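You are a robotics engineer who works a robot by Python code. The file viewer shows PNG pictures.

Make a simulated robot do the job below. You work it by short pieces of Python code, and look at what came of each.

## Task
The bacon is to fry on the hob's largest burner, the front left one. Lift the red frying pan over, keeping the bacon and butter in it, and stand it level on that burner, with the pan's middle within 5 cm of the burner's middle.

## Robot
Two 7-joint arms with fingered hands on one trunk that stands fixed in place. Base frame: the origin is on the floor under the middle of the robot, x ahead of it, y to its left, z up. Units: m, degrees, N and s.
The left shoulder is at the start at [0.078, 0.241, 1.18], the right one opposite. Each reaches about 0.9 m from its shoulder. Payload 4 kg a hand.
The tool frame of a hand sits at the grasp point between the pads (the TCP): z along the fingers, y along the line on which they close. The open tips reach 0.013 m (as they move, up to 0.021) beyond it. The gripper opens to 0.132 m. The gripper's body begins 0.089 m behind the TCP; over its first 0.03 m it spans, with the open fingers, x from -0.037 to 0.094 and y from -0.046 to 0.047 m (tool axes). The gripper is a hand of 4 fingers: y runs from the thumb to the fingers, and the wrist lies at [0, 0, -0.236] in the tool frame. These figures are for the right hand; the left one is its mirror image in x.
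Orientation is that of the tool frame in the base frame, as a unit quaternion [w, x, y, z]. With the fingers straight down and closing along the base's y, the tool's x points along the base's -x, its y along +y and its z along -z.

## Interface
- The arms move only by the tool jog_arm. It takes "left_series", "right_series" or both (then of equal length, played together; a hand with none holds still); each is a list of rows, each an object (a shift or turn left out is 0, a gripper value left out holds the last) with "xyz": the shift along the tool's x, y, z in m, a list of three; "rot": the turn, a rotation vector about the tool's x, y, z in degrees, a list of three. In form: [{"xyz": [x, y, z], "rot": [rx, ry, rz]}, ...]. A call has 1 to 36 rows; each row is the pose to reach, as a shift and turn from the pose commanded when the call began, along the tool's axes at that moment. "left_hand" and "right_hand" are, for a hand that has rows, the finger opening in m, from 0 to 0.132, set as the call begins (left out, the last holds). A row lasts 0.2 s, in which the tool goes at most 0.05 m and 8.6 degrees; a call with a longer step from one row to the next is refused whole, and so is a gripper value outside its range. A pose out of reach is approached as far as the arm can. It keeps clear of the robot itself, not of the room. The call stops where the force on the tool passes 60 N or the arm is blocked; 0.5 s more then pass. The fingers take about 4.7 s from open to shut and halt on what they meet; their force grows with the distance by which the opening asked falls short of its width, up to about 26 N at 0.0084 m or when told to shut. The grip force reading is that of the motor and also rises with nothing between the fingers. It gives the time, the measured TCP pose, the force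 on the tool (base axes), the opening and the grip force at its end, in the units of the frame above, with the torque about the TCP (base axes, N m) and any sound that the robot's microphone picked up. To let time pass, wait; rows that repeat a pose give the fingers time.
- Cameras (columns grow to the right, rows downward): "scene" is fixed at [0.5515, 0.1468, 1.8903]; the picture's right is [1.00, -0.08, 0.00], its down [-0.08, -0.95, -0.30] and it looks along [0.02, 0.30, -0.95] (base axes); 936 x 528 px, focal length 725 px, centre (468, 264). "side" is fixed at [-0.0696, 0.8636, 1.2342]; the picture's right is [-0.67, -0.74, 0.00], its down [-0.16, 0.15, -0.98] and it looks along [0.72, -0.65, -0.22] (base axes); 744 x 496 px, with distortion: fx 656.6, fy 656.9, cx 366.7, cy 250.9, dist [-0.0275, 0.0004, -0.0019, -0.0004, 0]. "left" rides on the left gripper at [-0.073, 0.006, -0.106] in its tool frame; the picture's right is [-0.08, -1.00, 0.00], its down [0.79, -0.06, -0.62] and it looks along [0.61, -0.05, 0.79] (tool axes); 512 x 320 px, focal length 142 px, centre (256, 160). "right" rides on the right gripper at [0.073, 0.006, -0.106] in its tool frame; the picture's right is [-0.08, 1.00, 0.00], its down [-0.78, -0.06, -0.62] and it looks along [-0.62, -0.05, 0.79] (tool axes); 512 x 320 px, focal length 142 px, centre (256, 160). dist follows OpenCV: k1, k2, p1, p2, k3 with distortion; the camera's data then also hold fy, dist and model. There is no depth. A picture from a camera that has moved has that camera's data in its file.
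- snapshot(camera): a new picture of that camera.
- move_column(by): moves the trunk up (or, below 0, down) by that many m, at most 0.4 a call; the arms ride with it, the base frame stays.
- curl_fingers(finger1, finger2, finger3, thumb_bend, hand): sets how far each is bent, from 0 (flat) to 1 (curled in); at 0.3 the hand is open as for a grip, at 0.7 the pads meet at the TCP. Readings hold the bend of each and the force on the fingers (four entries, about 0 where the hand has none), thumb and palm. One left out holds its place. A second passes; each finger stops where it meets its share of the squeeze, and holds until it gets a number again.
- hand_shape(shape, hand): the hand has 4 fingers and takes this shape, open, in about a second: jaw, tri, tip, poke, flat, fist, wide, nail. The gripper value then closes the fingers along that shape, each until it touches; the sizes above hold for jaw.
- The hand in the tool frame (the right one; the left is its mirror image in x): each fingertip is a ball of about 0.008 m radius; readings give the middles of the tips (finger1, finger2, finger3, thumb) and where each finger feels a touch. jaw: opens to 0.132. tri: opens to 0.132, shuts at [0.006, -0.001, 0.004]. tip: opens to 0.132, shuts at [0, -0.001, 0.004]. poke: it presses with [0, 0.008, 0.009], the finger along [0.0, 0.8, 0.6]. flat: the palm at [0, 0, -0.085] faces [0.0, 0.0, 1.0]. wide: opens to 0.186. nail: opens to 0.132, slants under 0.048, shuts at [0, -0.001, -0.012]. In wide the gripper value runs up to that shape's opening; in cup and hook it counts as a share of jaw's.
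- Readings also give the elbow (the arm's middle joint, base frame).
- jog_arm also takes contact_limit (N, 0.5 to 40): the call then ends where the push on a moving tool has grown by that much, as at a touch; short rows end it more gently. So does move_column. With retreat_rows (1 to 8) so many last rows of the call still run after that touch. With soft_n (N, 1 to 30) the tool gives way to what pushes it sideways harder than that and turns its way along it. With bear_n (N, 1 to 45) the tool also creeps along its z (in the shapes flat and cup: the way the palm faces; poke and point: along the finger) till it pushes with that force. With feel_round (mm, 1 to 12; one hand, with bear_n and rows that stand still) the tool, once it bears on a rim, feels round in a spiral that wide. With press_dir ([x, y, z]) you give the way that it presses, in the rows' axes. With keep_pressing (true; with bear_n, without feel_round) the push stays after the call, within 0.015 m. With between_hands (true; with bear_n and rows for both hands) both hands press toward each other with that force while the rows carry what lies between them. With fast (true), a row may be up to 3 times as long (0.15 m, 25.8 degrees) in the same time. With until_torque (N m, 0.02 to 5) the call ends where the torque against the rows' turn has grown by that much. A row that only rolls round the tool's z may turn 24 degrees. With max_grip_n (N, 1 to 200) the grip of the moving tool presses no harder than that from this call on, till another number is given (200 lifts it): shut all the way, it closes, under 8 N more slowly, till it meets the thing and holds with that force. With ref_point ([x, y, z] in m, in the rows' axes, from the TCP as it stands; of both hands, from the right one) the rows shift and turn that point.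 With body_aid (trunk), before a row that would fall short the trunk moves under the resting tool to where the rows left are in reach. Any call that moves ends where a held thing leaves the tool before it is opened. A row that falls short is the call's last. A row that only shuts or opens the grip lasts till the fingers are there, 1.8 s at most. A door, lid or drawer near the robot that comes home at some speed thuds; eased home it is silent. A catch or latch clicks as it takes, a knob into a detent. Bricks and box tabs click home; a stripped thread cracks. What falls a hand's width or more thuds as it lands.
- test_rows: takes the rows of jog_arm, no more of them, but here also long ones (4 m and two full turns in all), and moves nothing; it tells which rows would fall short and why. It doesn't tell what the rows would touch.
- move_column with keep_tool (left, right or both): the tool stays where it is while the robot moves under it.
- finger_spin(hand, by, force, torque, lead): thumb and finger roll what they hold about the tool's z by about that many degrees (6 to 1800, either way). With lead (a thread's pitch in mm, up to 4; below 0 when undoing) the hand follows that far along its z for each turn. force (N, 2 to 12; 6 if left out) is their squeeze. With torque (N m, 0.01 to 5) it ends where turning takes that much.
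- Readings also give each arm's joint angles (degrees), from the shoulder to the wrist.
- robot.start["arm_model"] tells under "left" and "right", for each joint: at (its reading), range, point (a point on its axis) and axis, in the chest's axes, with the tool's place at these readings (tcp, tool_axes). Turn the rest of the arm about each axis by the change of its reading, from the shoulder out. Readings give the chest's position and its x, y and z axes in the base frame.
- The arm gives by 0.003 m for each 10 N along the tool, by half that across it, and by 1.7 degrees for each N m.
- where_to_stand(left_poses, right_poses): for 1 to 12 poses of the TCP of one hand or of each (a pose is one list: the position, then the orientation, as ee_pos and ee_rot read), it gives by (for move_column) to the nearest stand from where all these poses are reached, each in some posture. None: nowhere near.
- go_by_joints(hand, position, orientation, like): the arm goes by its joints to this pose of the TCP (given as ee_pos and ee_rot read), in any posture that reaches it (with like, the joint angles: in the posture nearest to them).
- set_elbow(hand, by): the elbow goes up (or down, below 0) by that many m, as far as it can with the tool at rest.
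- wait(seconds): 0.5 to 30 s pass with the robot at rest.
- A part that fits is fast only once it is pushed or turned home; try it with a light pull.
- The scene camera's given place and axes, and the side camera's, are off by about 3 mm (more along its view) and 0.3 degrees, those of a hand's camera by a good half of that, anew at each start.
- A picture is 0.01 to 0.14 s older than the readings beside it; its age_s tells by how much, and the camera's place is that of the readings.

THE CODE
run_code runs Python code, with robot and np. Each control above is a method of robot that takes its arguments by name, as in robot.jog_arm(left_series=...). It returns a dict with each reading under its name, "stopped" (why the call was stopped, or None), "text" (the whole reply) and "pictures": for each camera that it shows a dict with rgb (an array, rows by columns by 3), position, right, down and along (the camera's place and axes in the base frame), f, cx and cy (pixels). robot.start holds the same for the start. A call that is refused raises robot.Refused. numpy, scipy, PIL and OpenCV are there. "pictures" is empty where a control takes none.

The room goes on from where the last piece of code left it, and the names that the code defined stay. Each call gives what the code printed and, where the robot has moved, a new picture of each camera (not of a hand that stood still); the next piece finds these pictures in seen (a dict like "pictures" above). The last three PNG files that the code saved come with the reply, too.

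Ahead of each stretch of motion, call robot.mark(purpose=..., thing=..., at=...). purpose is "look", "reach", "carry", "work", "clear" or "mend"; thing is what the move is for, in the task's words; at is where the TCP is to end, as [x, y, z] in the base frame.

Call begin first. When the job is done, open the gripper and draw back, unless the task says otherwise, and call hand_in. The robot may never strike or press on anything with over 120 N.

Request:
begin()

```text
The code runs in /workdir/runs/start0.
time_s: 0.0
left_ee_pos: [0.377, 0.4614, 1.1424]
left_ee_rot: [0.0, 0.0, 1.0, 0.0]
left_force: [0.4, -0.3, 0.2]
left_moment: [0.02, -0.01, -0.02]
left_grip_width: 0.1319
left_finger_force: 0.1
left_shape: jaw
left_bend: [0.3, 0.3, 0.3, 0.3]
left_finger forces: [0.0, 0.0, 0.0, 0.0, 0.0, 0.1]
left_fingertips: [[-0.0233, 0.0735, 0.0039], [0.0, 0.074, 0.0041], [0.0232, 0.0743, 0.005], [-0.0001, -0.0766, 0.0039]]
left_joint angles: [167.2, -7.8, -49.9, 112.0, 22.0, -62.9, 32.2]
left_elbow: [0.2083, 0.2172, 1.4983]
right_ee_pos: [0.4544, 0.066, 1.2282]
right_ee_rot: [0.0, -0.001, 1.0, 0.0]
right_force: [-0.4, -0.5, -0.6]
right_moment: [0.03, 0.0, -0.03]
right_grip_width: 0.1319
right_finger_force: 0.2
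right_shape: jaw
right_bend: [0.3, 0.3, 0.3, 0.3]
right_finger forces: [0.1, 0.1, 0.1, 0.0, 0.0, 0.0]
right_fingertips: [[0.0231, 0.0742, 0.0051], [-0.0005, 0.0733, 0.0051], [-0.0221, 0.0738, 0.0046], [-0.0002, -0.0746, 0.0034]]
right_joint angles: [157.5, -5.5, 53.7, 74.3, -19.9, -84.0, -36.7]
right_elbow: [0.2599, -0.1853, 1.4695]
trunk travel left (down, up): [-0.193, 0.158]
chest position: [0.0587, -0.0005, 1.1823]
chest axes: [[0.994, 0.0004, -0.1098], [-0.0004, 1.0, 0.0], [0.1098, 0.0001, 0.994]]
at 0 s; pictures: scene, right, left, side
```

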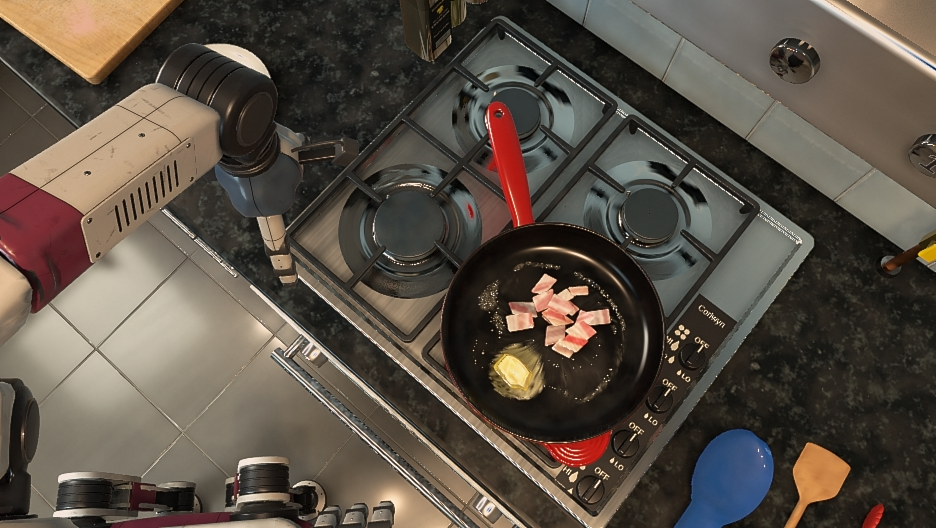

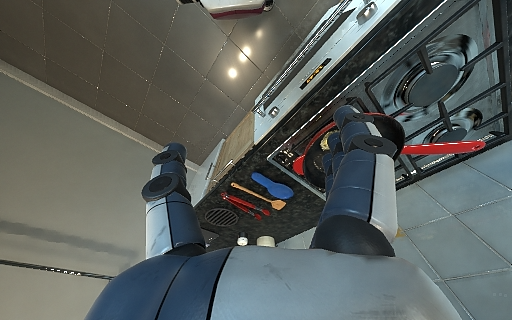

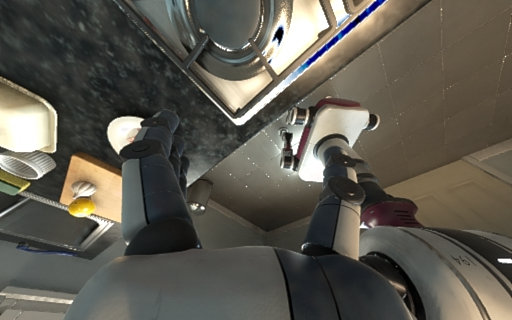

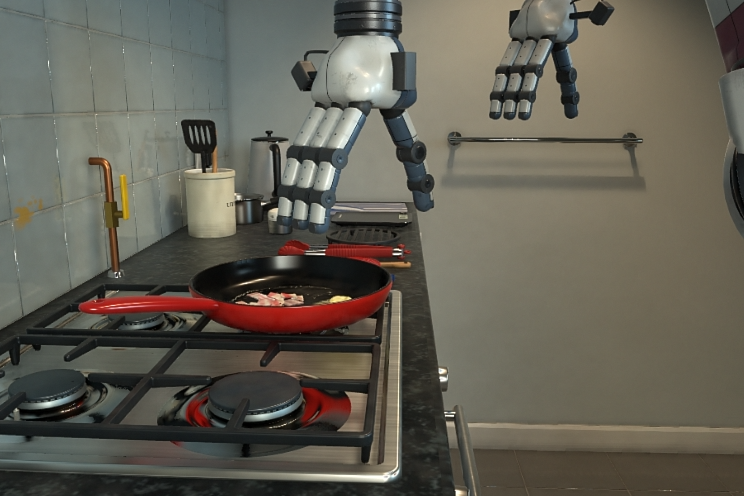

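```python
from PIL import Image
import cv2, json
S=robot.start
print(S.keys())
for k,v in S['pictures'].items():
    print(k,{a:(b if a!='rgb' else b.shape) for a,b in v.items()})
print(json.dumps(S['arm_model'],default=lambda x:np.asarray(x).tolist()))
def crop(p,box,s,name):
    im=Image.fromarray(p['rgb']).crop(box); im=im.resize((im.width*s,im.height*s),Image.LANCZOS); im.save(name)
P=S['pictures']
crop(P['scene'],(270,60,730,500),3,'a.png')
crop(P['side'],(0,220,440,496),3,'b.png')
crop(P['right'],(256,0,512,220),5,'c.png')
```

```text
dict_keys(['stopped', 'text', 'time_s', 'left_ee_pos', 'left_ee_rot', 'left_force', 'left_moment', 'left_grip_width', 'left_finger_force', 'left_shape', 'left_bend', 'left_finger forces', 'left_fingertips', 'left_joint angles', 'left_elbow', 'right_ee_pos', 'right_ee_rot', 'right_force', 'right_moment', 'right_grip_width', 'right_finger_force', 'right_shape', 'right_bend', 'right_finger forces', 'right_fingertips', 'right_joint angles', 'right_elbow', 'trunk travel left (down, up)', 'chest position', 'chest axes', 'pictures', 'arm_model'])
scene {'position': array([0.5515, 0.1468, 1.8903]), 'right': array([ 0.9967, -0.0814,  0.    ]), 'down': array([-0.0777, -0.9515, -0.2978]), 'along': array([ 0.0242,  0.2968, -0.9546]), 'f': 725.3, 'cx': 468.0, 'cy': 264.0, 'age_s': 0.025, 'rgb': (528, 936, 3)}
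right {'position': array([0.3821, 0.071 , 1.3333]), 'right': array([7.640e-02, 9.971e-01, 5.000e-04]), 'down': array([ 0.7835, -0.0604,  0.6184]), 'along': array([ 0.6166, -0.0469, -0.7859]), 'f': 141.6, 'cx': 256.0, 'cy': 160.0, 'age_s': 0.049, 'rgb': (320, 512, 3)}
left {'position': array([0.4487, 0.4674, 1.2488]), 'right': array([ 0.0763, -0.9971, -0.0013]), 'down': array([-0.7857, -0.0609,  0.6157]), 'along': array([-0.6139, -0.0459, -0.788 ]), 'f': 141.6, 'cx': 256.0, 'cy': 160.0, 'age_s': 0.026, 'rgb': (320, 512, 3)}
side {'position': array([-0.0696,  0.8636,  1.2342]), 'right': array([-0.6694, -0.7429,  0.    ]), 'down': array([-0.1632,  0.147 , -0.9756]), 'along': array([ 0.7248, -0.653 , -0.2196]), 'f': 656.6, 'cx': 366.7, 'cy': 250.9, 'fy': 656.9, 'dist': array([-0.0275,  0.0004, -0.0019, -0.0004,  0.    ]), 'model': 'radial', 'age_s': 0.034, 'rgb': (496, 744, 3)}
{"left": {"at": [167.18, -7.78, -49.89, 111.96, 21.99, -62.9, 32.2], "range": [[-66.0, 170.0], [-23.0, 147.0], [-147.0, 147.0], [2.0, 144.0], [-164.0, 164.0], [-115.0, 115.0], [-172.0, 172.0]], "point": [[0.02, 0.1702, 0.0], [0.02, 0.2412, 0.0], [0.0427, 0.2272, 0.0995], [0.1153, 0.2178, 0.3303], [0.1818, 0.2989, 0.3165], [0.2942, 0.4613, 0.2303], [0.3003, 0.4613, 0.1756]], "axis": [[0.0, -1.0, 0.0], [-0.9751, 0.0, 0.222], [-0.2199, 0.1354, -0.9661], [-0.7264, 0.6383, 0.2548], [-0.5217, -0.7535, 0.4002], [0.8411, -0.5328, 0.0933], [-0.1105, -0.0003, 0.9939]], "slides": [false, false, false, false, false, false, false], "tcp": [0.3203, 0.4613, -0.0046], "tool_axes": [[-0.9939, 0.0, -0.1105], [-0.0001, 1.0, 0.0003], [0.1105, 0.0003, -0.9939]]}, "right": {"at": [157.54, -5.52, 53.69, 74.29, -19.86, -84.05, -36.66], "range": [[-66.0, 170.0], [-23.0, 147.0], [-147.0, 147.0], [2.0, 144.0], [-164.0, 164.0],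 [-115.0, 115.0], [-172.0, 172.0]], "point": [[0.02, -0.1702, 0.0], [0.02, -0.2412, 0.0], [0.0592, -0.2313, 0.0947], [0.1662, -0.1838, 0.3066], [0.2341, -0.1067, 0.3322], [0.3636, 0.0653, 0.3241], [0.3696, 0.0653, 0.2695]], "axis": [[0.0, -1.0, 0.0], [0.9242, 0.0, -0.382], [0.3802, 0.0961, 0.9199], [-0.7665, 0.5894, 0.2552], [0.6012, 0.7982, -0.0376], [0.7976, -0.5967, 0.0882], [0.1101, 0.0002, -0.9939]], "slides": [false, false, false, false, false, false, false], "tcp": [0.3896, 0.0653, 0.0892], "tool_axes": [[-0.9939, -0.0005, -0.1101], [-0.0005, 1.0, 0.0001], [0.1101, 0.0002, -0.9939]]}}
at 0 s; pictures: a.png, b.png, c.png
```

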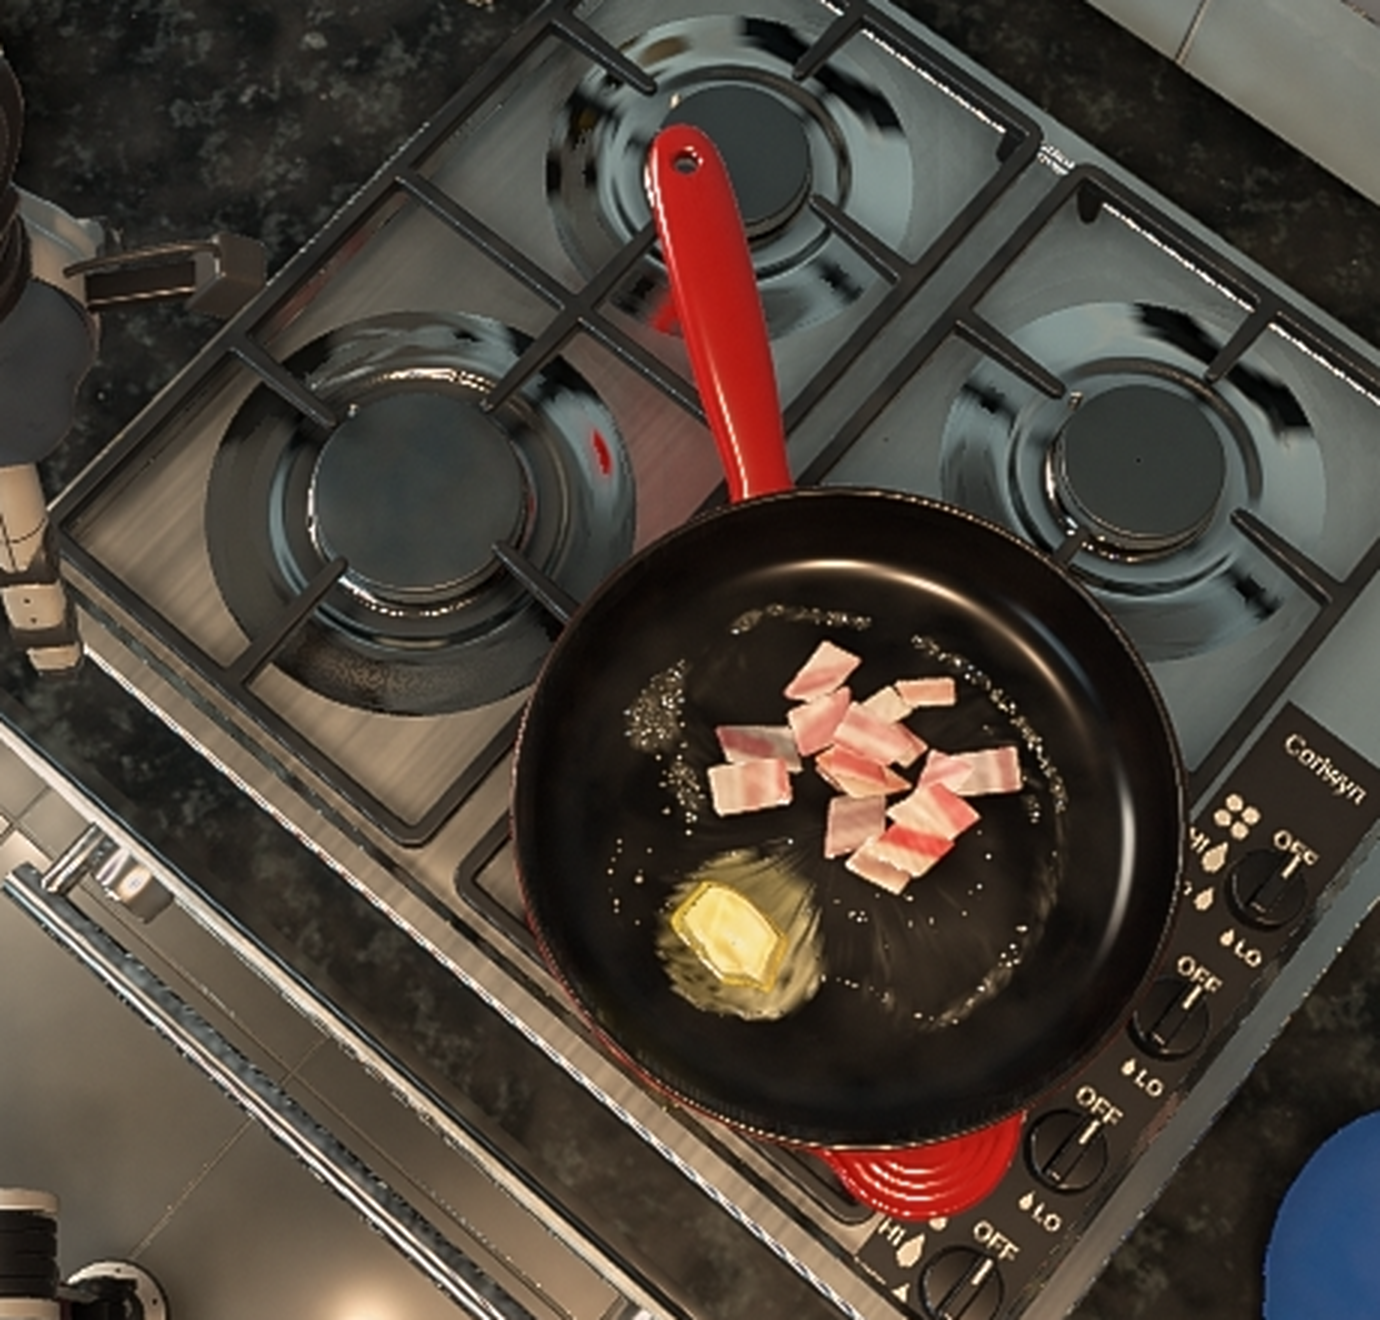

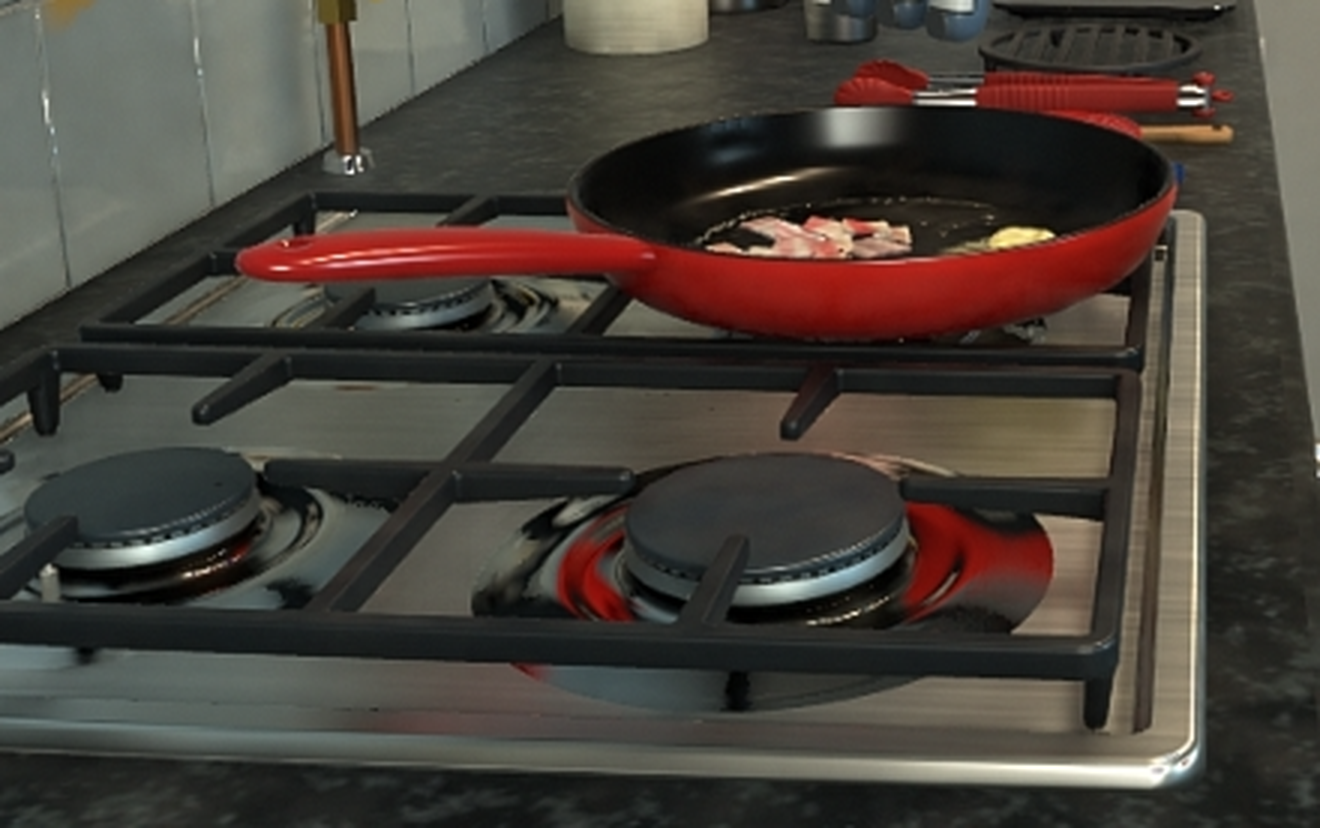

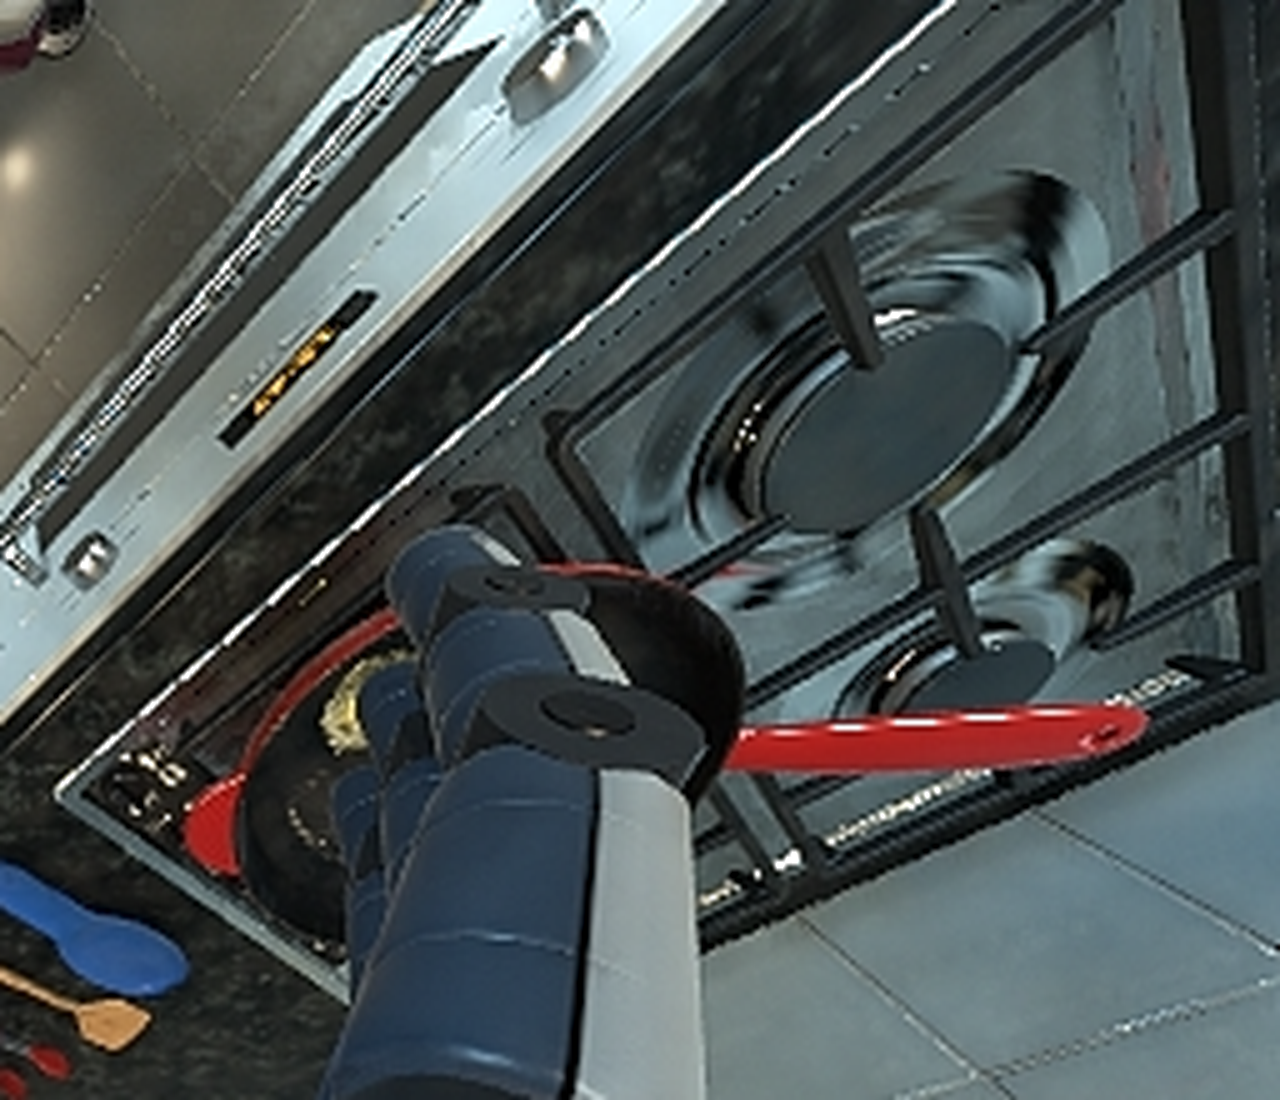

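```python
from scipy.optimize import least_squares
from scipy.spatial.transform import Rotation as R, Slerp
np.set_printoptions(precision=4,suppress=True)
def Kd(p):
    K=np.array([[p['f'],0,p['cx']],[0,p.get('fy',p['f']),p['cy']],[0,0,1]],float)
    return K,np.array(p.get('dist',np.zeros(5)),float)
def ray(p,uv):
    K,d=Kd(p); x=cv2.undistortPoints(np.array([[uv]],float),K,d)[0,0]
    v=x[0]*np.array(p['right'])+x[1]*np.array(p['down'])+np.array(p['along'])
    return np.array(p['position']),v/np.linalg.norm(v)
def proj(p,X):
    K,d=Kd(p); X=np.atleast_2d(X)-p['position']
    c=np.stack([X@p['right'],X@p['down'],X@p['along']],1)
    return cv2.projectPoints(c,np.zeros(3),np.zeros(3),K,d)[0][:,0]
def onz(p,uv,z):
    o,v=ray(p,uv); return o+v*(z-o[2])/v[2]
def tri(obs):
    A=np.zeros((3,3));b=np.zeros(3)
    for p,uv in obs:
        o,v=ray(p,uv);M=np.eye(3)-np.outer(v,v);A+=M;b+=M@o
    X=np.linalg.solve(A,b)
    return X,[np.round(proj(p,X)[0]-uv,1) for p,uv in obs]
sc=lambda x,y:(P['scene'],(270+x/3,60+y/3))
sd=lambda x,y:(P['side'],(x/3,220+y/3))
rt=lambda x,y:(P['right'],(256+x/5,y/5))
print('hole',tri([sc(685,161),sd(296,242),rt(1103,737)]))
print('hole',tri([sc(685,161),sd(296,242)]))
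print('cap',tri([sc(418,490),sd(765,514),rt(886,428)]))
print('capBL',tri([sc(735,152),sd(140,494)]))
print('prong L',tri([sc(330,423),sd(738,538),rt(1025,348)]))
print('prong F',tri([sc(343,565),sd(903,481),rt(876,366)]))
print('prong R',tri([sc(497,547),sd(790,425),rt(787,522)]))
print('prong B',tri([sc(488,407),sd(632,471),rt(922,510)]))
print('cross',tri([sc(575,305),sd(447,466)]))
print('grate FL',tri([sc(55,528),sd(1108,645)]))
print('grate FR',tri([sc(415,840),sd(1132,374)]))
rim_sc=[(516,800),(545,660),(640,550),(760,494),(850,488),(1000,520),(1110,610),(1180,750),(1183,860),(1130,1015),(1020,1112),(880,1149),(750,1130),(620,1050),(540,930)]
rim_sd=[(569,195),(600,155),(700,122),(850,106),(1000,110),(1120,135),(1175,178),(1140,215),(1050,243),(900,258),(750,255),(650,238),(590,215)]
obs=[sc(*a) for a in rim_sc]+[sd(*a) for a in rim_sd]
th=np.linspace(0,2*np.pi,2000)
def circ(q): return np.stack([q[0]+q[3]*np.cos(th),q[1]+q[3]*np.sin(th),q[2]+0*th],1)
def res(q):
    C={id(P[k]):proj(P[k],circ(q)) for k in('scene','side')}
    return [np.min(np.linalg.norm(C[id(p)]-uv,axis=1)) for p,uv in obs]
r=least_squares(res,[0.68,0.33,0.99,0.14],diff_step=1e-3);print(r.x,np.round(r.fun,1))
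```

```text
hole (array([0.6289, 0.6243, 1.0252]), [array([-1.7, -1.3]), array([0.7, 0.6]), array([-1.3,  0.8])])
hole (array([0.6314, 0.6233, 1.0247]), [array([ 0.2, -0.7]), array([0.7, 0.3])])
cap (array([0.4949, 0.5145, 0.9319]), [array([-2.6, -1.9]), array([1.4, 0.5]), array([-2. ,  1.9])])
capBL (array([0.665 , 0.6775, 0.9311]), [array([ 0.1, -0.4]), array([0.5, 0.2])])
prong L (array([0.4594, 0.5456, 0.9441]), [array([-0.4, -1.4]), array([2.8, 1.4]), array([-0.3,  1.2])])
prong F (array([0.4615, 0.4765, 0.945 ]), [array([-1.1, -2.6]), array([2.2, 0.1]), array([-1.9,  1.3])])
prong R (array([0.5325, 0.4785, 0.9451]), [array([-1., -2.]), array([1.3, 0.1]), array([-1.2,  0.7])])
prong B (array([0.5322, 0.5467, 0.9456]), [array([-1.5, -1.1]), array([0.9, 0.6]), array([-1.,  1.])])
cross (array([0.5796, 0.5948, 0.9462]), [array([ 0.4, -0.9]), array([1.2, 0.4])])
grate FL (array([0.3301, 0.5015, 0.9427]), [array([-0.5,  0.5]), array([-1.1, -0.1])])
grate FR (array([0.4884, 0.3427, 0.9439]), [array([ 0.1, -0.2]), array([0.2, 0. ])])
[0.6755 0.3343 0.9915 0.1421] [0.8 1.  0.3 0.2 1.  1.1 0.4 0.1 1.7 0.3 0.8 0.5 0.4 0.2 0.5 1.  0.6 0.5
 0.3 0.7 1.6 0.5 0.7 0.5 0.6 0.8 1.1 0.6]
at 0 s; pictures: none, as the robot has not moved
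```

```python
def avg(cam,n=6):
    ps=[robot.snapshot(camera=cam)['pictures'][cam] for _ in range(n)]
    p=dict(ps[0]); p['rgb']=np.mean([q['rgb'].astype(float) for q in ps],0).round().astype(np.uint8); return p
A={k:avg(k,4) for k in('scene','side','right')}
crop(A['side'],(270,0,450,240),5,'a.png')
crop(A['side'],(70,245,400,345),5,'b.png')
crop(A['scene'],(500,390,680,528),7,'c.png')
C0=np.array([0.6755,0.3343,0.9915])
for n,uv in dict(tabL=(270+822/3,60+1152/3),tabR=(270+1025/3,60+1112/3),tabtip=(270+935/3,60+1218/3)).items():
    for z in(0.99,1.0):
        X=onz(P['scene'],uv,z); d=X-C0; print(n,X,np.hypot(*d[:2]),np.degrees(np.arctan2(d[1],d[0])))
print('tabtip tri',tri([sc(935,1218),rt(186,835)]))
for n,uv,z in [('bottle',(432,62),0.905),('bottle',(408,45),0.905),('bottle',(452,40),0.905),('plate',(235,75),0.92),('knob4',(590,490),0.935),('knob3',(626,443),0.935),('gratecorner',(555,466),0.945),('wall',(750,140),0.905)]:
    print(n,onz(P['scene'],uv,z))
```

```text
tabL [0.6472 0.1924 0.99  ] 0.1446553235106629 -101.27229233720206
tabL [0.6462 0.1919 1.    ] 0.14536333135655463 -101.64424064340898
tabR [0.7308 0.2014 0.99  ] 0.14396537415264296 -67.40027651243382
tabR [0.7288 0.2008 1.    ] 0.143774648038226 -68.22597861702927
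tabtip [0.6893 0.1633 0.99  ] 0.17152667906048077 -85.39873981160491
tabtip [0.6877 0.1631 1.    ] 0.17159380968734392 -85.91294173109716
tabtip tri (array([0.6883, 0.1651, 0.9917]), [array([-0.8, -1.5]), array([-0.6,  0.2])])
bottle [0.5474 0.7864 0.905 ]
bottle [0.5119 0.8201 0.905 ]
bottle [0.5814 0.8235 0.905 ]
plate [0.2464 0.7784 0.92  ]
knob4 [0.7044 0.1346 0.935 ]
knob3 [0.7579 0.1879 0.935 ]
gratecorner [0.6628 0.1669 0.945 ]
wall [1.0149 0.6133 0.905 ]
at 0 s; pictures: a.png, b.png, c.png
```

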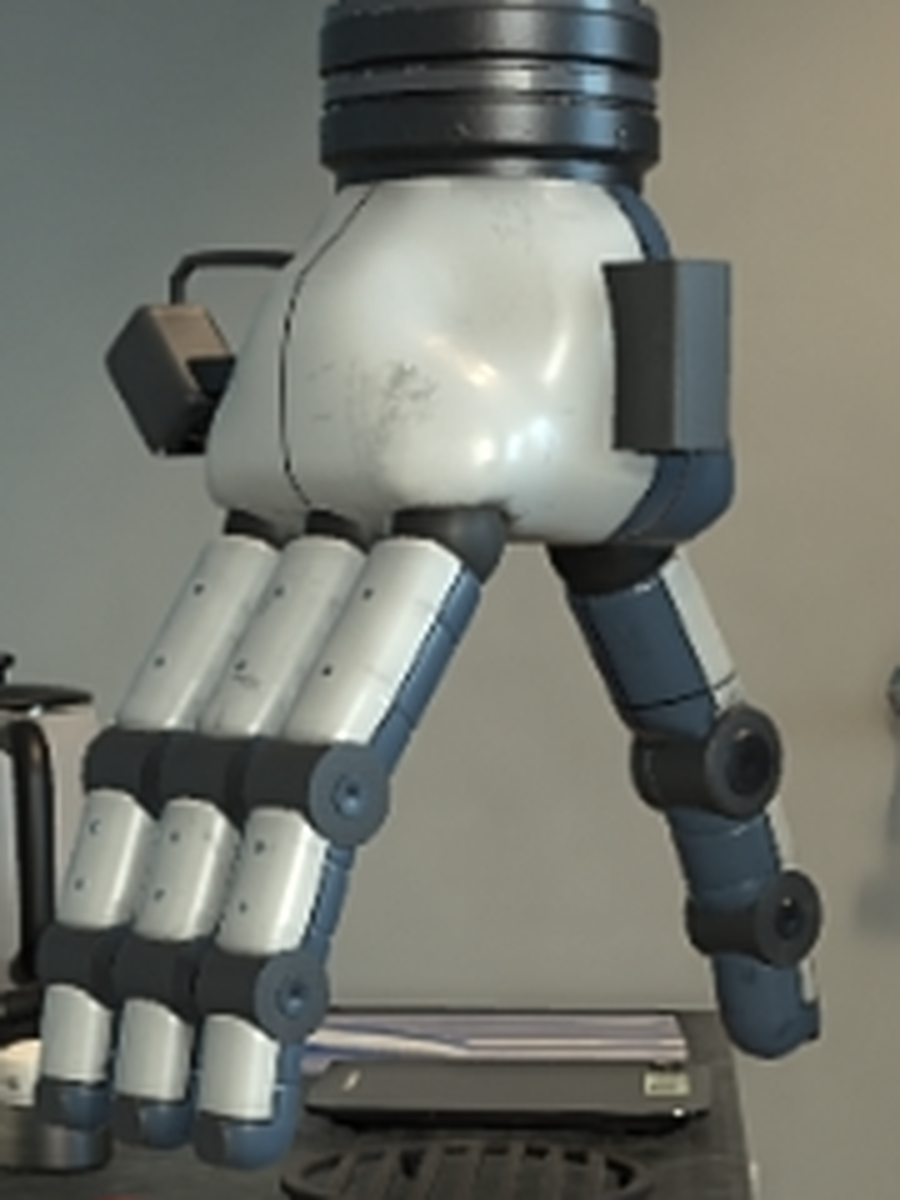

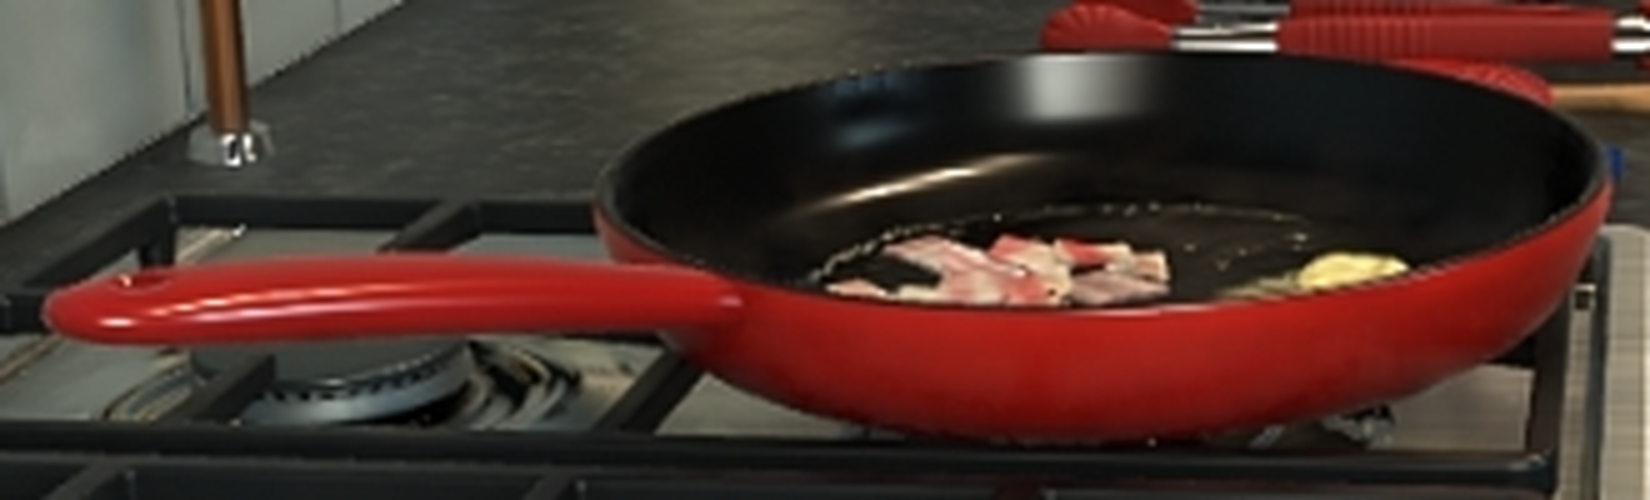

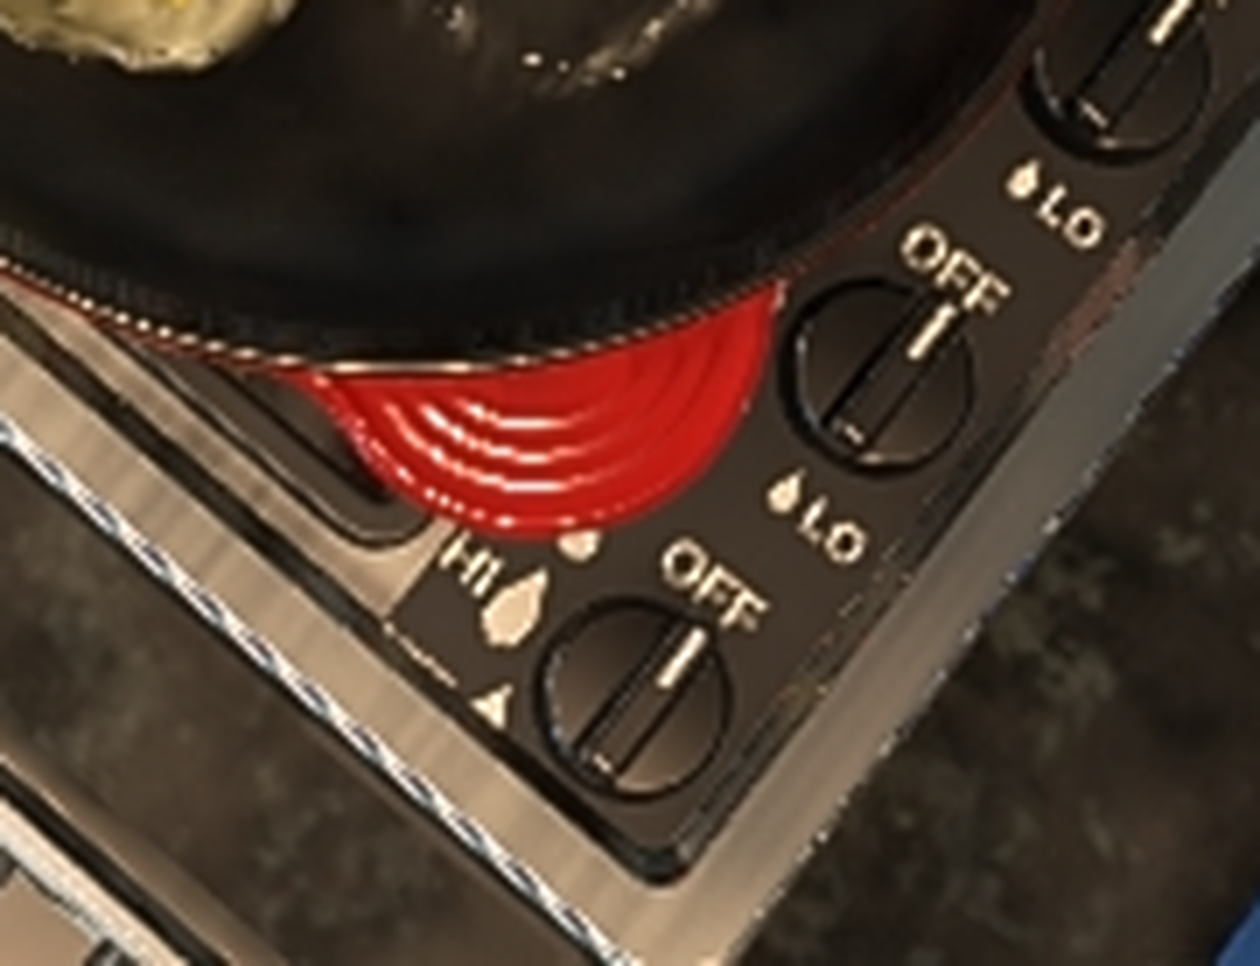

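```python
def redmask(p):
    a=p['rgb'].astype(float); return (a[...,0]>70)&(a[...,0]>1.8*a[...,1])&(a[...,0]>1.8*a[...,2])
m=redmask(A['scene']); m2=redmask(A['side'])
cl=[]
for v in range(106,224,8):
    u=np.where(m[v,480:545])[0]+480
    cl.append((v,u.min(),u.max()+1))
sl=[]
for u in range(84,212,4):
    v=np.where(m2[290:320,u])[0]+290
    sl.append((u+.5,v.min(),v.max()+1))
sl=np.array(sl)
for v,a,b in cl:
    zs=np.linspace(0.96,1.05,181); Xs=np.array([onz(A['scene'],((a+b)/2,v+.5),z) for z in zs]); uv=proj(A['side'],Xs)
    e=uv[:,1]-np.interp(uv[:,0],sl[:,0],(sl[:,1]+sl[:,2])/2); i=np.argmin(abs(e)); X=Xs[i]
    w=np.linalg.norm(onz(A['scene'],(a,v+.5),X[2])-onz(A['scene'],(b,v+.5),X[2]))
    t=np.interp(uv[i,0],sl[:,0],sl[:,2]-sl[:,1])*((X-A['side']['position'])@A['side']['along'])/656.9
    d=X-C0; print(v,X,'r %.3f ang %.1f w %.3f t %.3f'%(np.hypot(*d[:2]),np.degrees(np.arctan2(d[1],d[0])),w,t))
AM=S['arm_model']
def fk(side,q,cp=None,ca=None):
    cp=np.array(S['chest position'] if cp is None else cp); ca=np.array(S['chest axes'] if ca is None else ca).T
    m=AM[side]; Rm=np.eye(3); t=np.zeros(3); pts=[]
    for i in range(7):
        p=np.array(m['point'][i]); a=np.array(m['axis'][i]); pts.append(Rm@p+t)
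        Ri=R.from_rotvec(a/np.linalg.norm(a)*np.radians(q[i]-m['at'][i])).as_matrix()
        t=t+Rm@(p-Ri@p); Rm=Rm@Ri
    return cp+ca@(Rm@np.array(m['tcp'])+t), ca@Rm@np.array(m['tool_axes']).T, np.array([cp+ca@p for p in pts])
for s in('left','right'): print(fk(s,AM[s]['at']))
```

```text
106 [0.6306 0.6359 1.02  ] r 0.305 ang 98.5 w 0.024 t 0.012
114 [0.6317 0.6246 1.0185] r 0.294 ang 98.6 w 0.034 t 0.016
122 [0.6354 0.6136 1.016 ] r 0.282 ang 98.2 w 0.032 t 0.018
130 [0.6338 0.6025 1.0145] r 0.271 ang 98.8 w 0.039 t 0.018
138 [0.6355 0.5915 1.0125] r 0.260 ang 98.8 w 0.039 t 0.018
146 [0.6373 0.5807 1.01  ] r 0.249 ang 98.8 w 0.039 t 0.018
154 [0.6383 0.5695 1.0085] r 0.238 ang 99.0 w 0.040 t 0.018
162 [0.6366 0.5584 1.0075] r 0.227 ang 99.9 w 0.047 t 0.020
170 [0.6364 0.5483 1.004 ] r 0.218 ang 100.3 w 0.051 t 0.018
178 [0.6437 0.5379 1.    ] r 0.206 ang 98.9 w 0.037 t 0.018
186 [0.6447 0.5268 0.9985] r 0.195 ang 99.1 w 0.036 t 0.017
194 [0.6465 0.5166 0.995 ] r 0.185 ang 99.0 w 0.036 t 0.016
202 [0.6479 0.5046 0.996 ] r 0.173 ang 99.2 w 0.033 t 0.023
210 [0.6492 0.4947 0.992 ] r 0.163 ang 99.3 w 0.032 t 0.020
218 [0.6518 0.4848 0.9875] r 0.152 ang 99.0 w 0.031 t 0.018
(array([0.3764, 0.4609, 1.1426]), array([[-1.0001, -0.0005,  0.0007],
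       [-0.0004,  1.    ,  0.0002],
       [-0.0007,  0.0003, -1.0001]]), array([[0.0785, 0.1697, 1.1801],
       [0.0785, 0.2407, 1.1801],
       [0.112 , 0.2267, 1.2765],
       [0.2095, 0.2174, 1.498 ],
       [0.274 , 0.2985, 1.4769],
       [0.3762, 0.4609, 1.3789],
       [0.3763, 0.4609, 1.3239]]))
(array([0.4557, 0.065 , 1.2282]), array([[-1.    , -0.0009,  0.0003],
       [-0.0009,  1.    ,  0.0001],
       [-0.0003,  0.0002, -1.    ]]), array([[ 0.0786, -0.1707,  1.1801],
       [ 0.0787, -0.2417,  1.1801],
       [ 0.128 , -0.2318,  1.2699],
       [ 0.2576, -0.1842,  1.4688],
       [ 0.3279, -0.1071,  1.4868],
       [ 0.4557,  0.065 ,  1.4645],
       [ 0.4556,  0.065 ,  1.4096]]))
at 0 s; pictures: none, as the robot has not moved
```

```python
def q2R(q): return R.from_quat([q[1],q[2],q[3],q[0]]).as_matrix()
def R2q(M): x=R.from_matrix(M).as_quat(); return [x[3],x[0],x[1],x[2]]
def pose(r,s): return np.array(r[s+'_ee_pos']),q2R(r[s+'_ee_rot'])
CMD={s:pose(S,s) for s in('left','right')}
def rows(s,ps,base=None):
    p0,R0=base or CMD[s]
    return [dict(xyz=(R0.T@(p-p0)).tolist(),rot=np.degrees(R.from_matrix(R0.T@M).as_rotvec()).tolist()) for p,M in ps]
Z=np.array([0,0,1.])
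def dirv(a): return np.array([np.cos(np.radians(a)),np.sin(np.radians(a)),0])
def frame(y,z): z=z/np.linalg.norm(z); y=y-z*(y@z); y/=np.linalg.norm(y); return np.stack([np.cross(y,z),y,z],1)
h=dirv(99); a=dirv(9); sl_=np.radians(12)
n=np.cos(sl_)*Z-np.sin(sl_)*h
GLp=np.array([0.643,0.541,1.001])
def RR(yaw,pitch): return frame(Z.copy(),np.cos(np.radians(pitch))*dirv(yaw)-np.sin(np.radians(pitch))*Z)
GRp=np.array([*(C0+0.154*dirv(-84.5))[:2],0.991])
C1=np.array([0.497,0.512,0.9915])
def moved(ps,f,rot,dz):
    p,M=ps; Q=R.from_euler('z',rot*f,degrees=True).as_matrix()
    return C0+(C1-C0)*f+Q@(p-C0)+dz*Z,Q@M
for sg in(1,-1):
    G=(GLp,frame(sg*a,-n))
    ps=[(G[0]+0.06*n,G[1]),G,moved(G,0,10,.04),moved(G,1,10,.04),moved(G,1,10,0)]
    print('L',sg,robot.test_rows(left_series=rows('left',ps))['text'])
for yaw in(75,82,90):
    G=(GRp,RR(yaw,27))
    ps=[(G[0]-0.06*G[1][:,2],G[1]),G,moved(G,0,10,.04),moved(G,1,10,.04),moved(G,1,10,0)]
    print('R',yaw,robot.test_rows(right_series=rows('right',ps))['text'])
for e in(2,10,20,30,40,50):
    q=list(AM['right']['at']);q[3]=e;pts=fk('right',q)[2];print(e,np.linalg.norm(pts[5]-pts[1]))
```

```text
L 1 every row is in reach
left fingertips at the last pose, as now bent (base frame): [[0.506, 0.714, 0.991], [0.498, 0.735, 0.996], [0.491, 0.756, 1.001], [0.356, 0.686, 0.997]]
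L -1 every row is in reach
left fingertips at the last pose, as now bent (base frame): [[0.351, 0.708, 1.001], [0.358, 0.687, 0.996], [0.366, 0.666, 0.991], [0.5, 0.735, 0.997]]
R 75 every row is in reach
right fingertips at the last pose, as now bent (base frame): [[0.52, 0.403, 1.054], [0.543, 0.401, 1.054], [0.566, 0.399, 1.055], [0.537, 0.332, 0.922]]
R 82 right hand would fall short: row 5 (row 5: the arm would meet the robot's body; short by 0.01 m and 0.0 degrees; another posture of the arm reaches the last pose; with body_aid the robot looks for a place from which the rows are in reach)
right fingertips at the last pose, as now bent (base frame): [[0.516, 0.4, 1.054], [0.539, 0.401, 1.054], [0.562, 0.402, 1.054], [0.541, 0.332, 0.922]]
R 90 right hand would fall short: row 4, 5 (row 4: the arm would meet the robot's body; short by 0.046 m and 2.0 degrees; the last pose is in reach with the trunk moved by -0.05 m; with body_aid the robot looks for a place from which the rows are in reach)
right fingertips at the last pose, as now bent (base frame): [[0.511, 0.396, 1.054], [0.533, 0.4, 1.054], [0.556, 0.404, 1.055], [0.545, 0.333, 0.922]]
2 0.6609940343581607
10 0.6628306425997794
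20 0.6605923864668806
30 0.6533340661070148
40 0.6411111819077658
50 0.6240172665478481
at 0 s; pictures: scene, side
```

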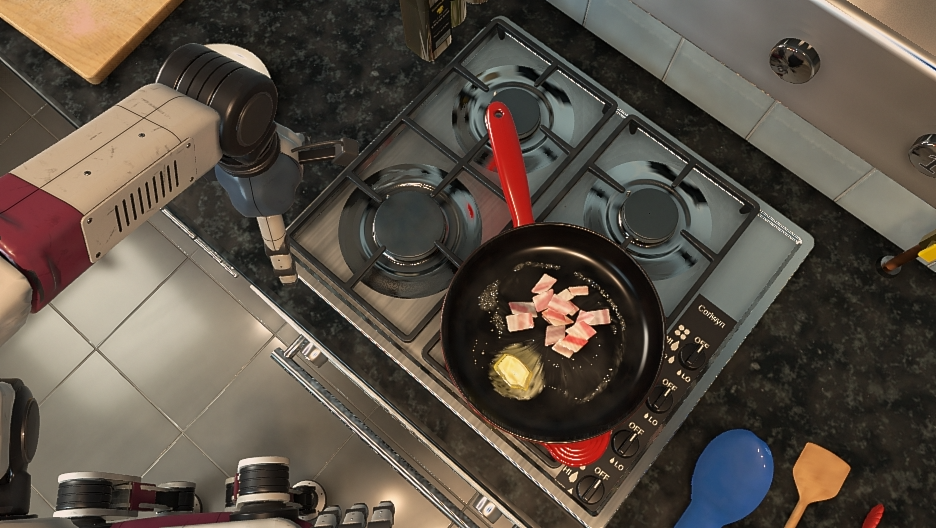

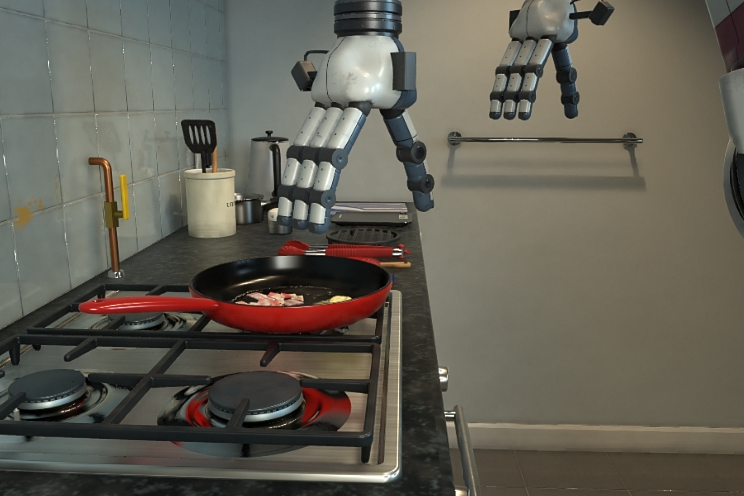

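```python
GL=(GLp,frame(a,-n)); GR=(GRp,RR(76,26))
def ease(t): return t*t*(3-2*t)
def bez(P0,P1,ctrl,N,rot_end=1.0):
    sp=Slerp([0,1],R.from_matrix([P0[1],P1[1]])); out=[]
    for i in range(1,N+1):
        t=ease(i/N); pts=[P0[0]]+list(ctrl)+[P1[0]]
        while len(pts)>1: pts=[(1-t)*u+t*v for u,v in zip(pts,pts[1:])]
        out.append((pts[0],sp(ease(min(1,i/N/rot_end))).as_matrix()))
    return out
def show(r):
    print('stopped',r['stopped'],'t',r['time_s'])
    for s in('left','right'):
        print(s,*[f"{k}={r.get(s+'_'+k)}" for k in('ee_pos','ee_rot','force','moment','grip_width','finger_force','finger forces','fingertips','joint angles','elbow')],sep='\n   ')
def go(L=None,Rr=None,**kw):
    if L: kw['left_series']=rows('left',L)
    if Rr: kw['right_series']=rows('right',Rr)
    r=robot.jog_arm(**kw)
    for s,ps in(('left',L),('right',Rr)):
        if ps: CMD[s]=ps[-1] if not r['stopped'] else pose(r,s)
    print(r['text']); return r
preL=(GL[0]+0.05*n,GL[1]); preR=(GR[0]-0.055*GR[1][:,2],GR[1])
pl=bez(CMD['left'],preL,[preL[0]+0.08*n],22); pr=bez(CMD['right'],preR,[preR[0]-0.07*GR[1][:,2]+0.04*Z],22)
t=robot.test_rows(left_series=rows('left',pl+[GL,moved(GL,0,0,.04),moved(GL,1.05,3,.04),moved(GL,1.05,3,-.005)]),right_series=rows('right',pr+[GR,moved(GR,0,0,.04),moved(GR,1.05,3,.04),moved(GR,1.05,3,-.005)]))['text'];print(t)
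if t.startswith('every row'):
    robot.mark(purpose='reach',thing='red frying pan',at=GL[0].tolist())
    r=go(pl,pr,left_hand=0.07,right_hand=0.036)
```

```text
every row is in reach
left fingertips at the last pose, as now bent (base frame): [[0.521, 0.72, 0.986], [0.516, 0.742, 0.991], [0.511, 0.764, 0.996], [0.369, 0.71, 0.992]]
right fingertips at the last pose, as now bent (base frame): [[0.497, 0.409, 1.05], [0.52, 0.404, 1.05], [0.542, 0.4, 1.05], [0.507, 0.339, 0.917]]
time_s: 4.9
left_ee_pos: [0.6445, 0.5302, 1.0509]
left_ee_rot: [-0.078, 0.646, 0.756, 0.069]
left_force: [-0.3, -0.3, 0.3]
left_moment: [0.02, -0.04, -0.02]
left_grip_width: 0.0702
left_finger_force: 0.0
left_shape: jaw
left_bend: [0.49, 0.49, 0.49, 0.48]
left_finger forces: [0.1, 0.0, 0.0, 0.0, 0.0, 0.1]
left_fingertips: [[-0.0232, 0.0427, 0.0054], [-0.0003, 0.0432, 0.005], [0.0228, 0.0428, 0.0051], [0.0005, -0.0456, 0.0038]]
left_joint angles: [127.5, 12.8, -28.5, 46.8, 6.8, -71.9, -18.3]
left_elbow: [0.3728, 0.33, 1.331]
right_ee_pos: [0.6794, 0.1316, 1.0149]
right_ee_rot: [0.064, 0.104, 0.842, 0.526]
right_force: [-0.1, -0.3, 0.3]
right_moment: [0.0, -0.04, 0.0]
right_grip_width: 0.0358
right_finger_force: 0.1
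right_shape: jaw
right_bend: [0.59, 0.59, 0.59, 0.59]
right_finger forces: [0.0, 0.0, 0.1, 0.0, 0.0, 0.1]
right_fingertips: [[0.0227, 0.0266, 0.0048], [-0.0001, 0.0262, 0.0054], [-0.023, 0.0259, 0.0051], [0.0004, -0.0275, 0.0031]]
right_joint angles: [101.3, 14.2, 69.4, 68.9, -16.2, -24.4, -70.5]
right_elbow: [0.417, -0.2972, 1.1993]
left joints allow a turn about the tool's z of: [170.0, -200.0]
right joints allow a turn about the tool's z of: [290.0, -130.0]
trunk travel left (down, up): [-0.193, 0.158]
chest position: [0.0584, -0.0008, 1.1828]
chest axes: [[0.9941, 0.0, -0.1089], [0.0, 1.0, 0.0003], [0.1089, -0.0003, 0.9941]]
at 5 s; pictures: scene, right, left, side
```

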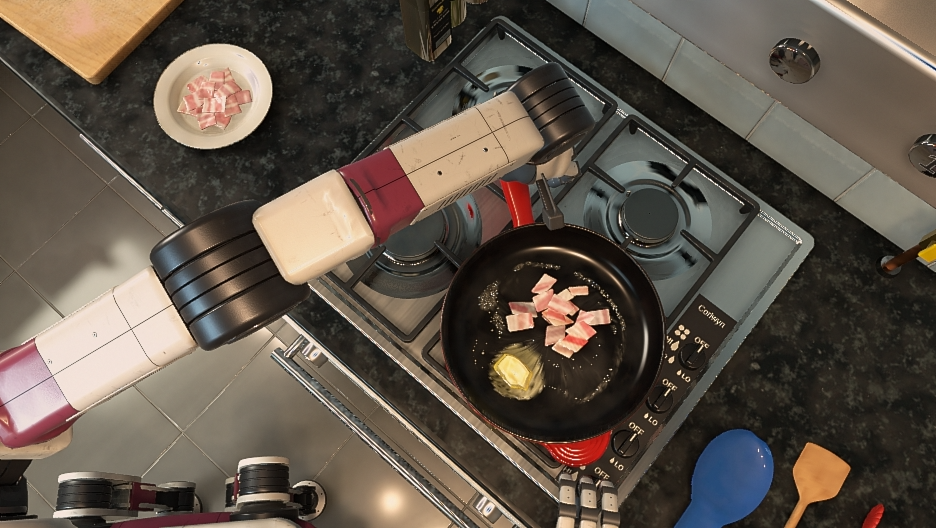

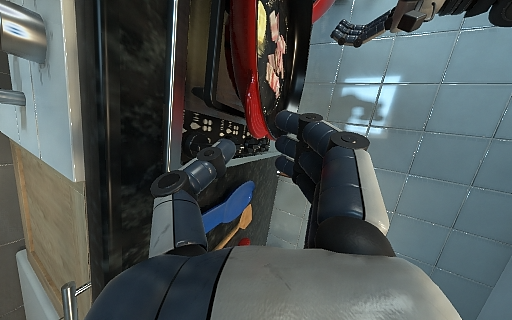

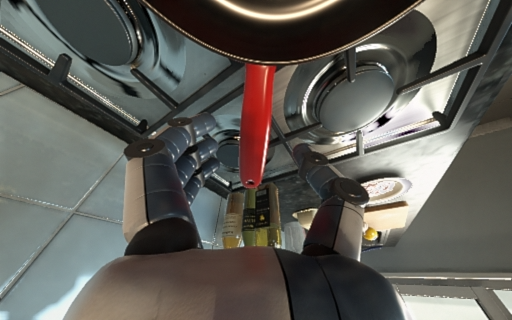

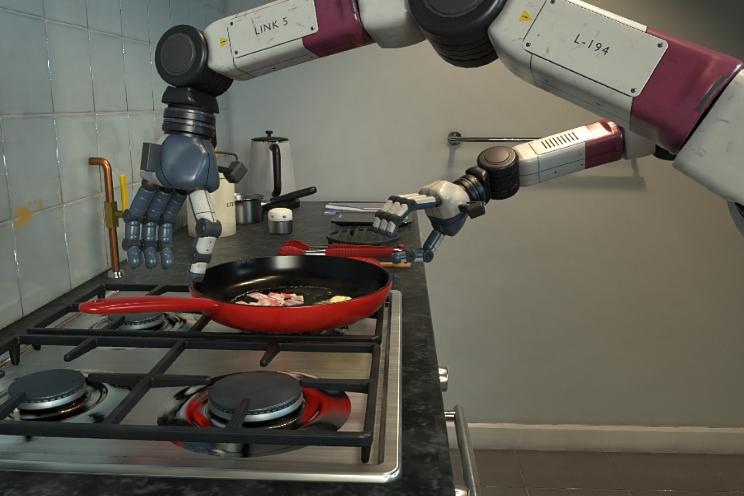

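```python
from PIL import ImageDraw
B={k:avg(k,3) for k in('scene','side','right','left')}
def over(p,box,s,name,pts=()):
    im=Image.fromarray(p['rgb']).crop(box); im=im.resize((im.width*s,im.height*s),Image.LANCZOS)
    im=im.point(lambda v:int(255*(v/255)**0.7)); d=ImageDraw.Draw(im)
    for X,c in pts:
        for u,v in proj(p,X):
            x,y=(u-box[0])*s,(v-box[1])*s; d.ellipse([x-3,y-3,x+3,y+3],fill=c)
    im.save(name)
rim=circ([*C0,0.1421])[::40]
tab=np.array([onz(A['scene'],(500+x/7,390+y/7),0.99) for x,y in[(305,385),(350,450),(420,510),(530,540),(640,520),(720,450),(765,370),(775,290)]])
hl=np.array([GLp+t*(np.cos(sl_)*h+np.sin(sl_)*Z) for t in np.arange(-.06,.1,.02)])
pts=[(rim,'cyan'),(tab,'yellow'),(hl,'lime'),(GR[0],'white')]
over(B['right'],(140,40,380,220),6,'a.png',pts); over(B['left'],(110,30,400,260),5,'b.png',pts); over(B['side'],(330,170,500,310),8,'c.png',pts)
```

```text
at 5 s; pictures: a.png, b.png, c.png
```

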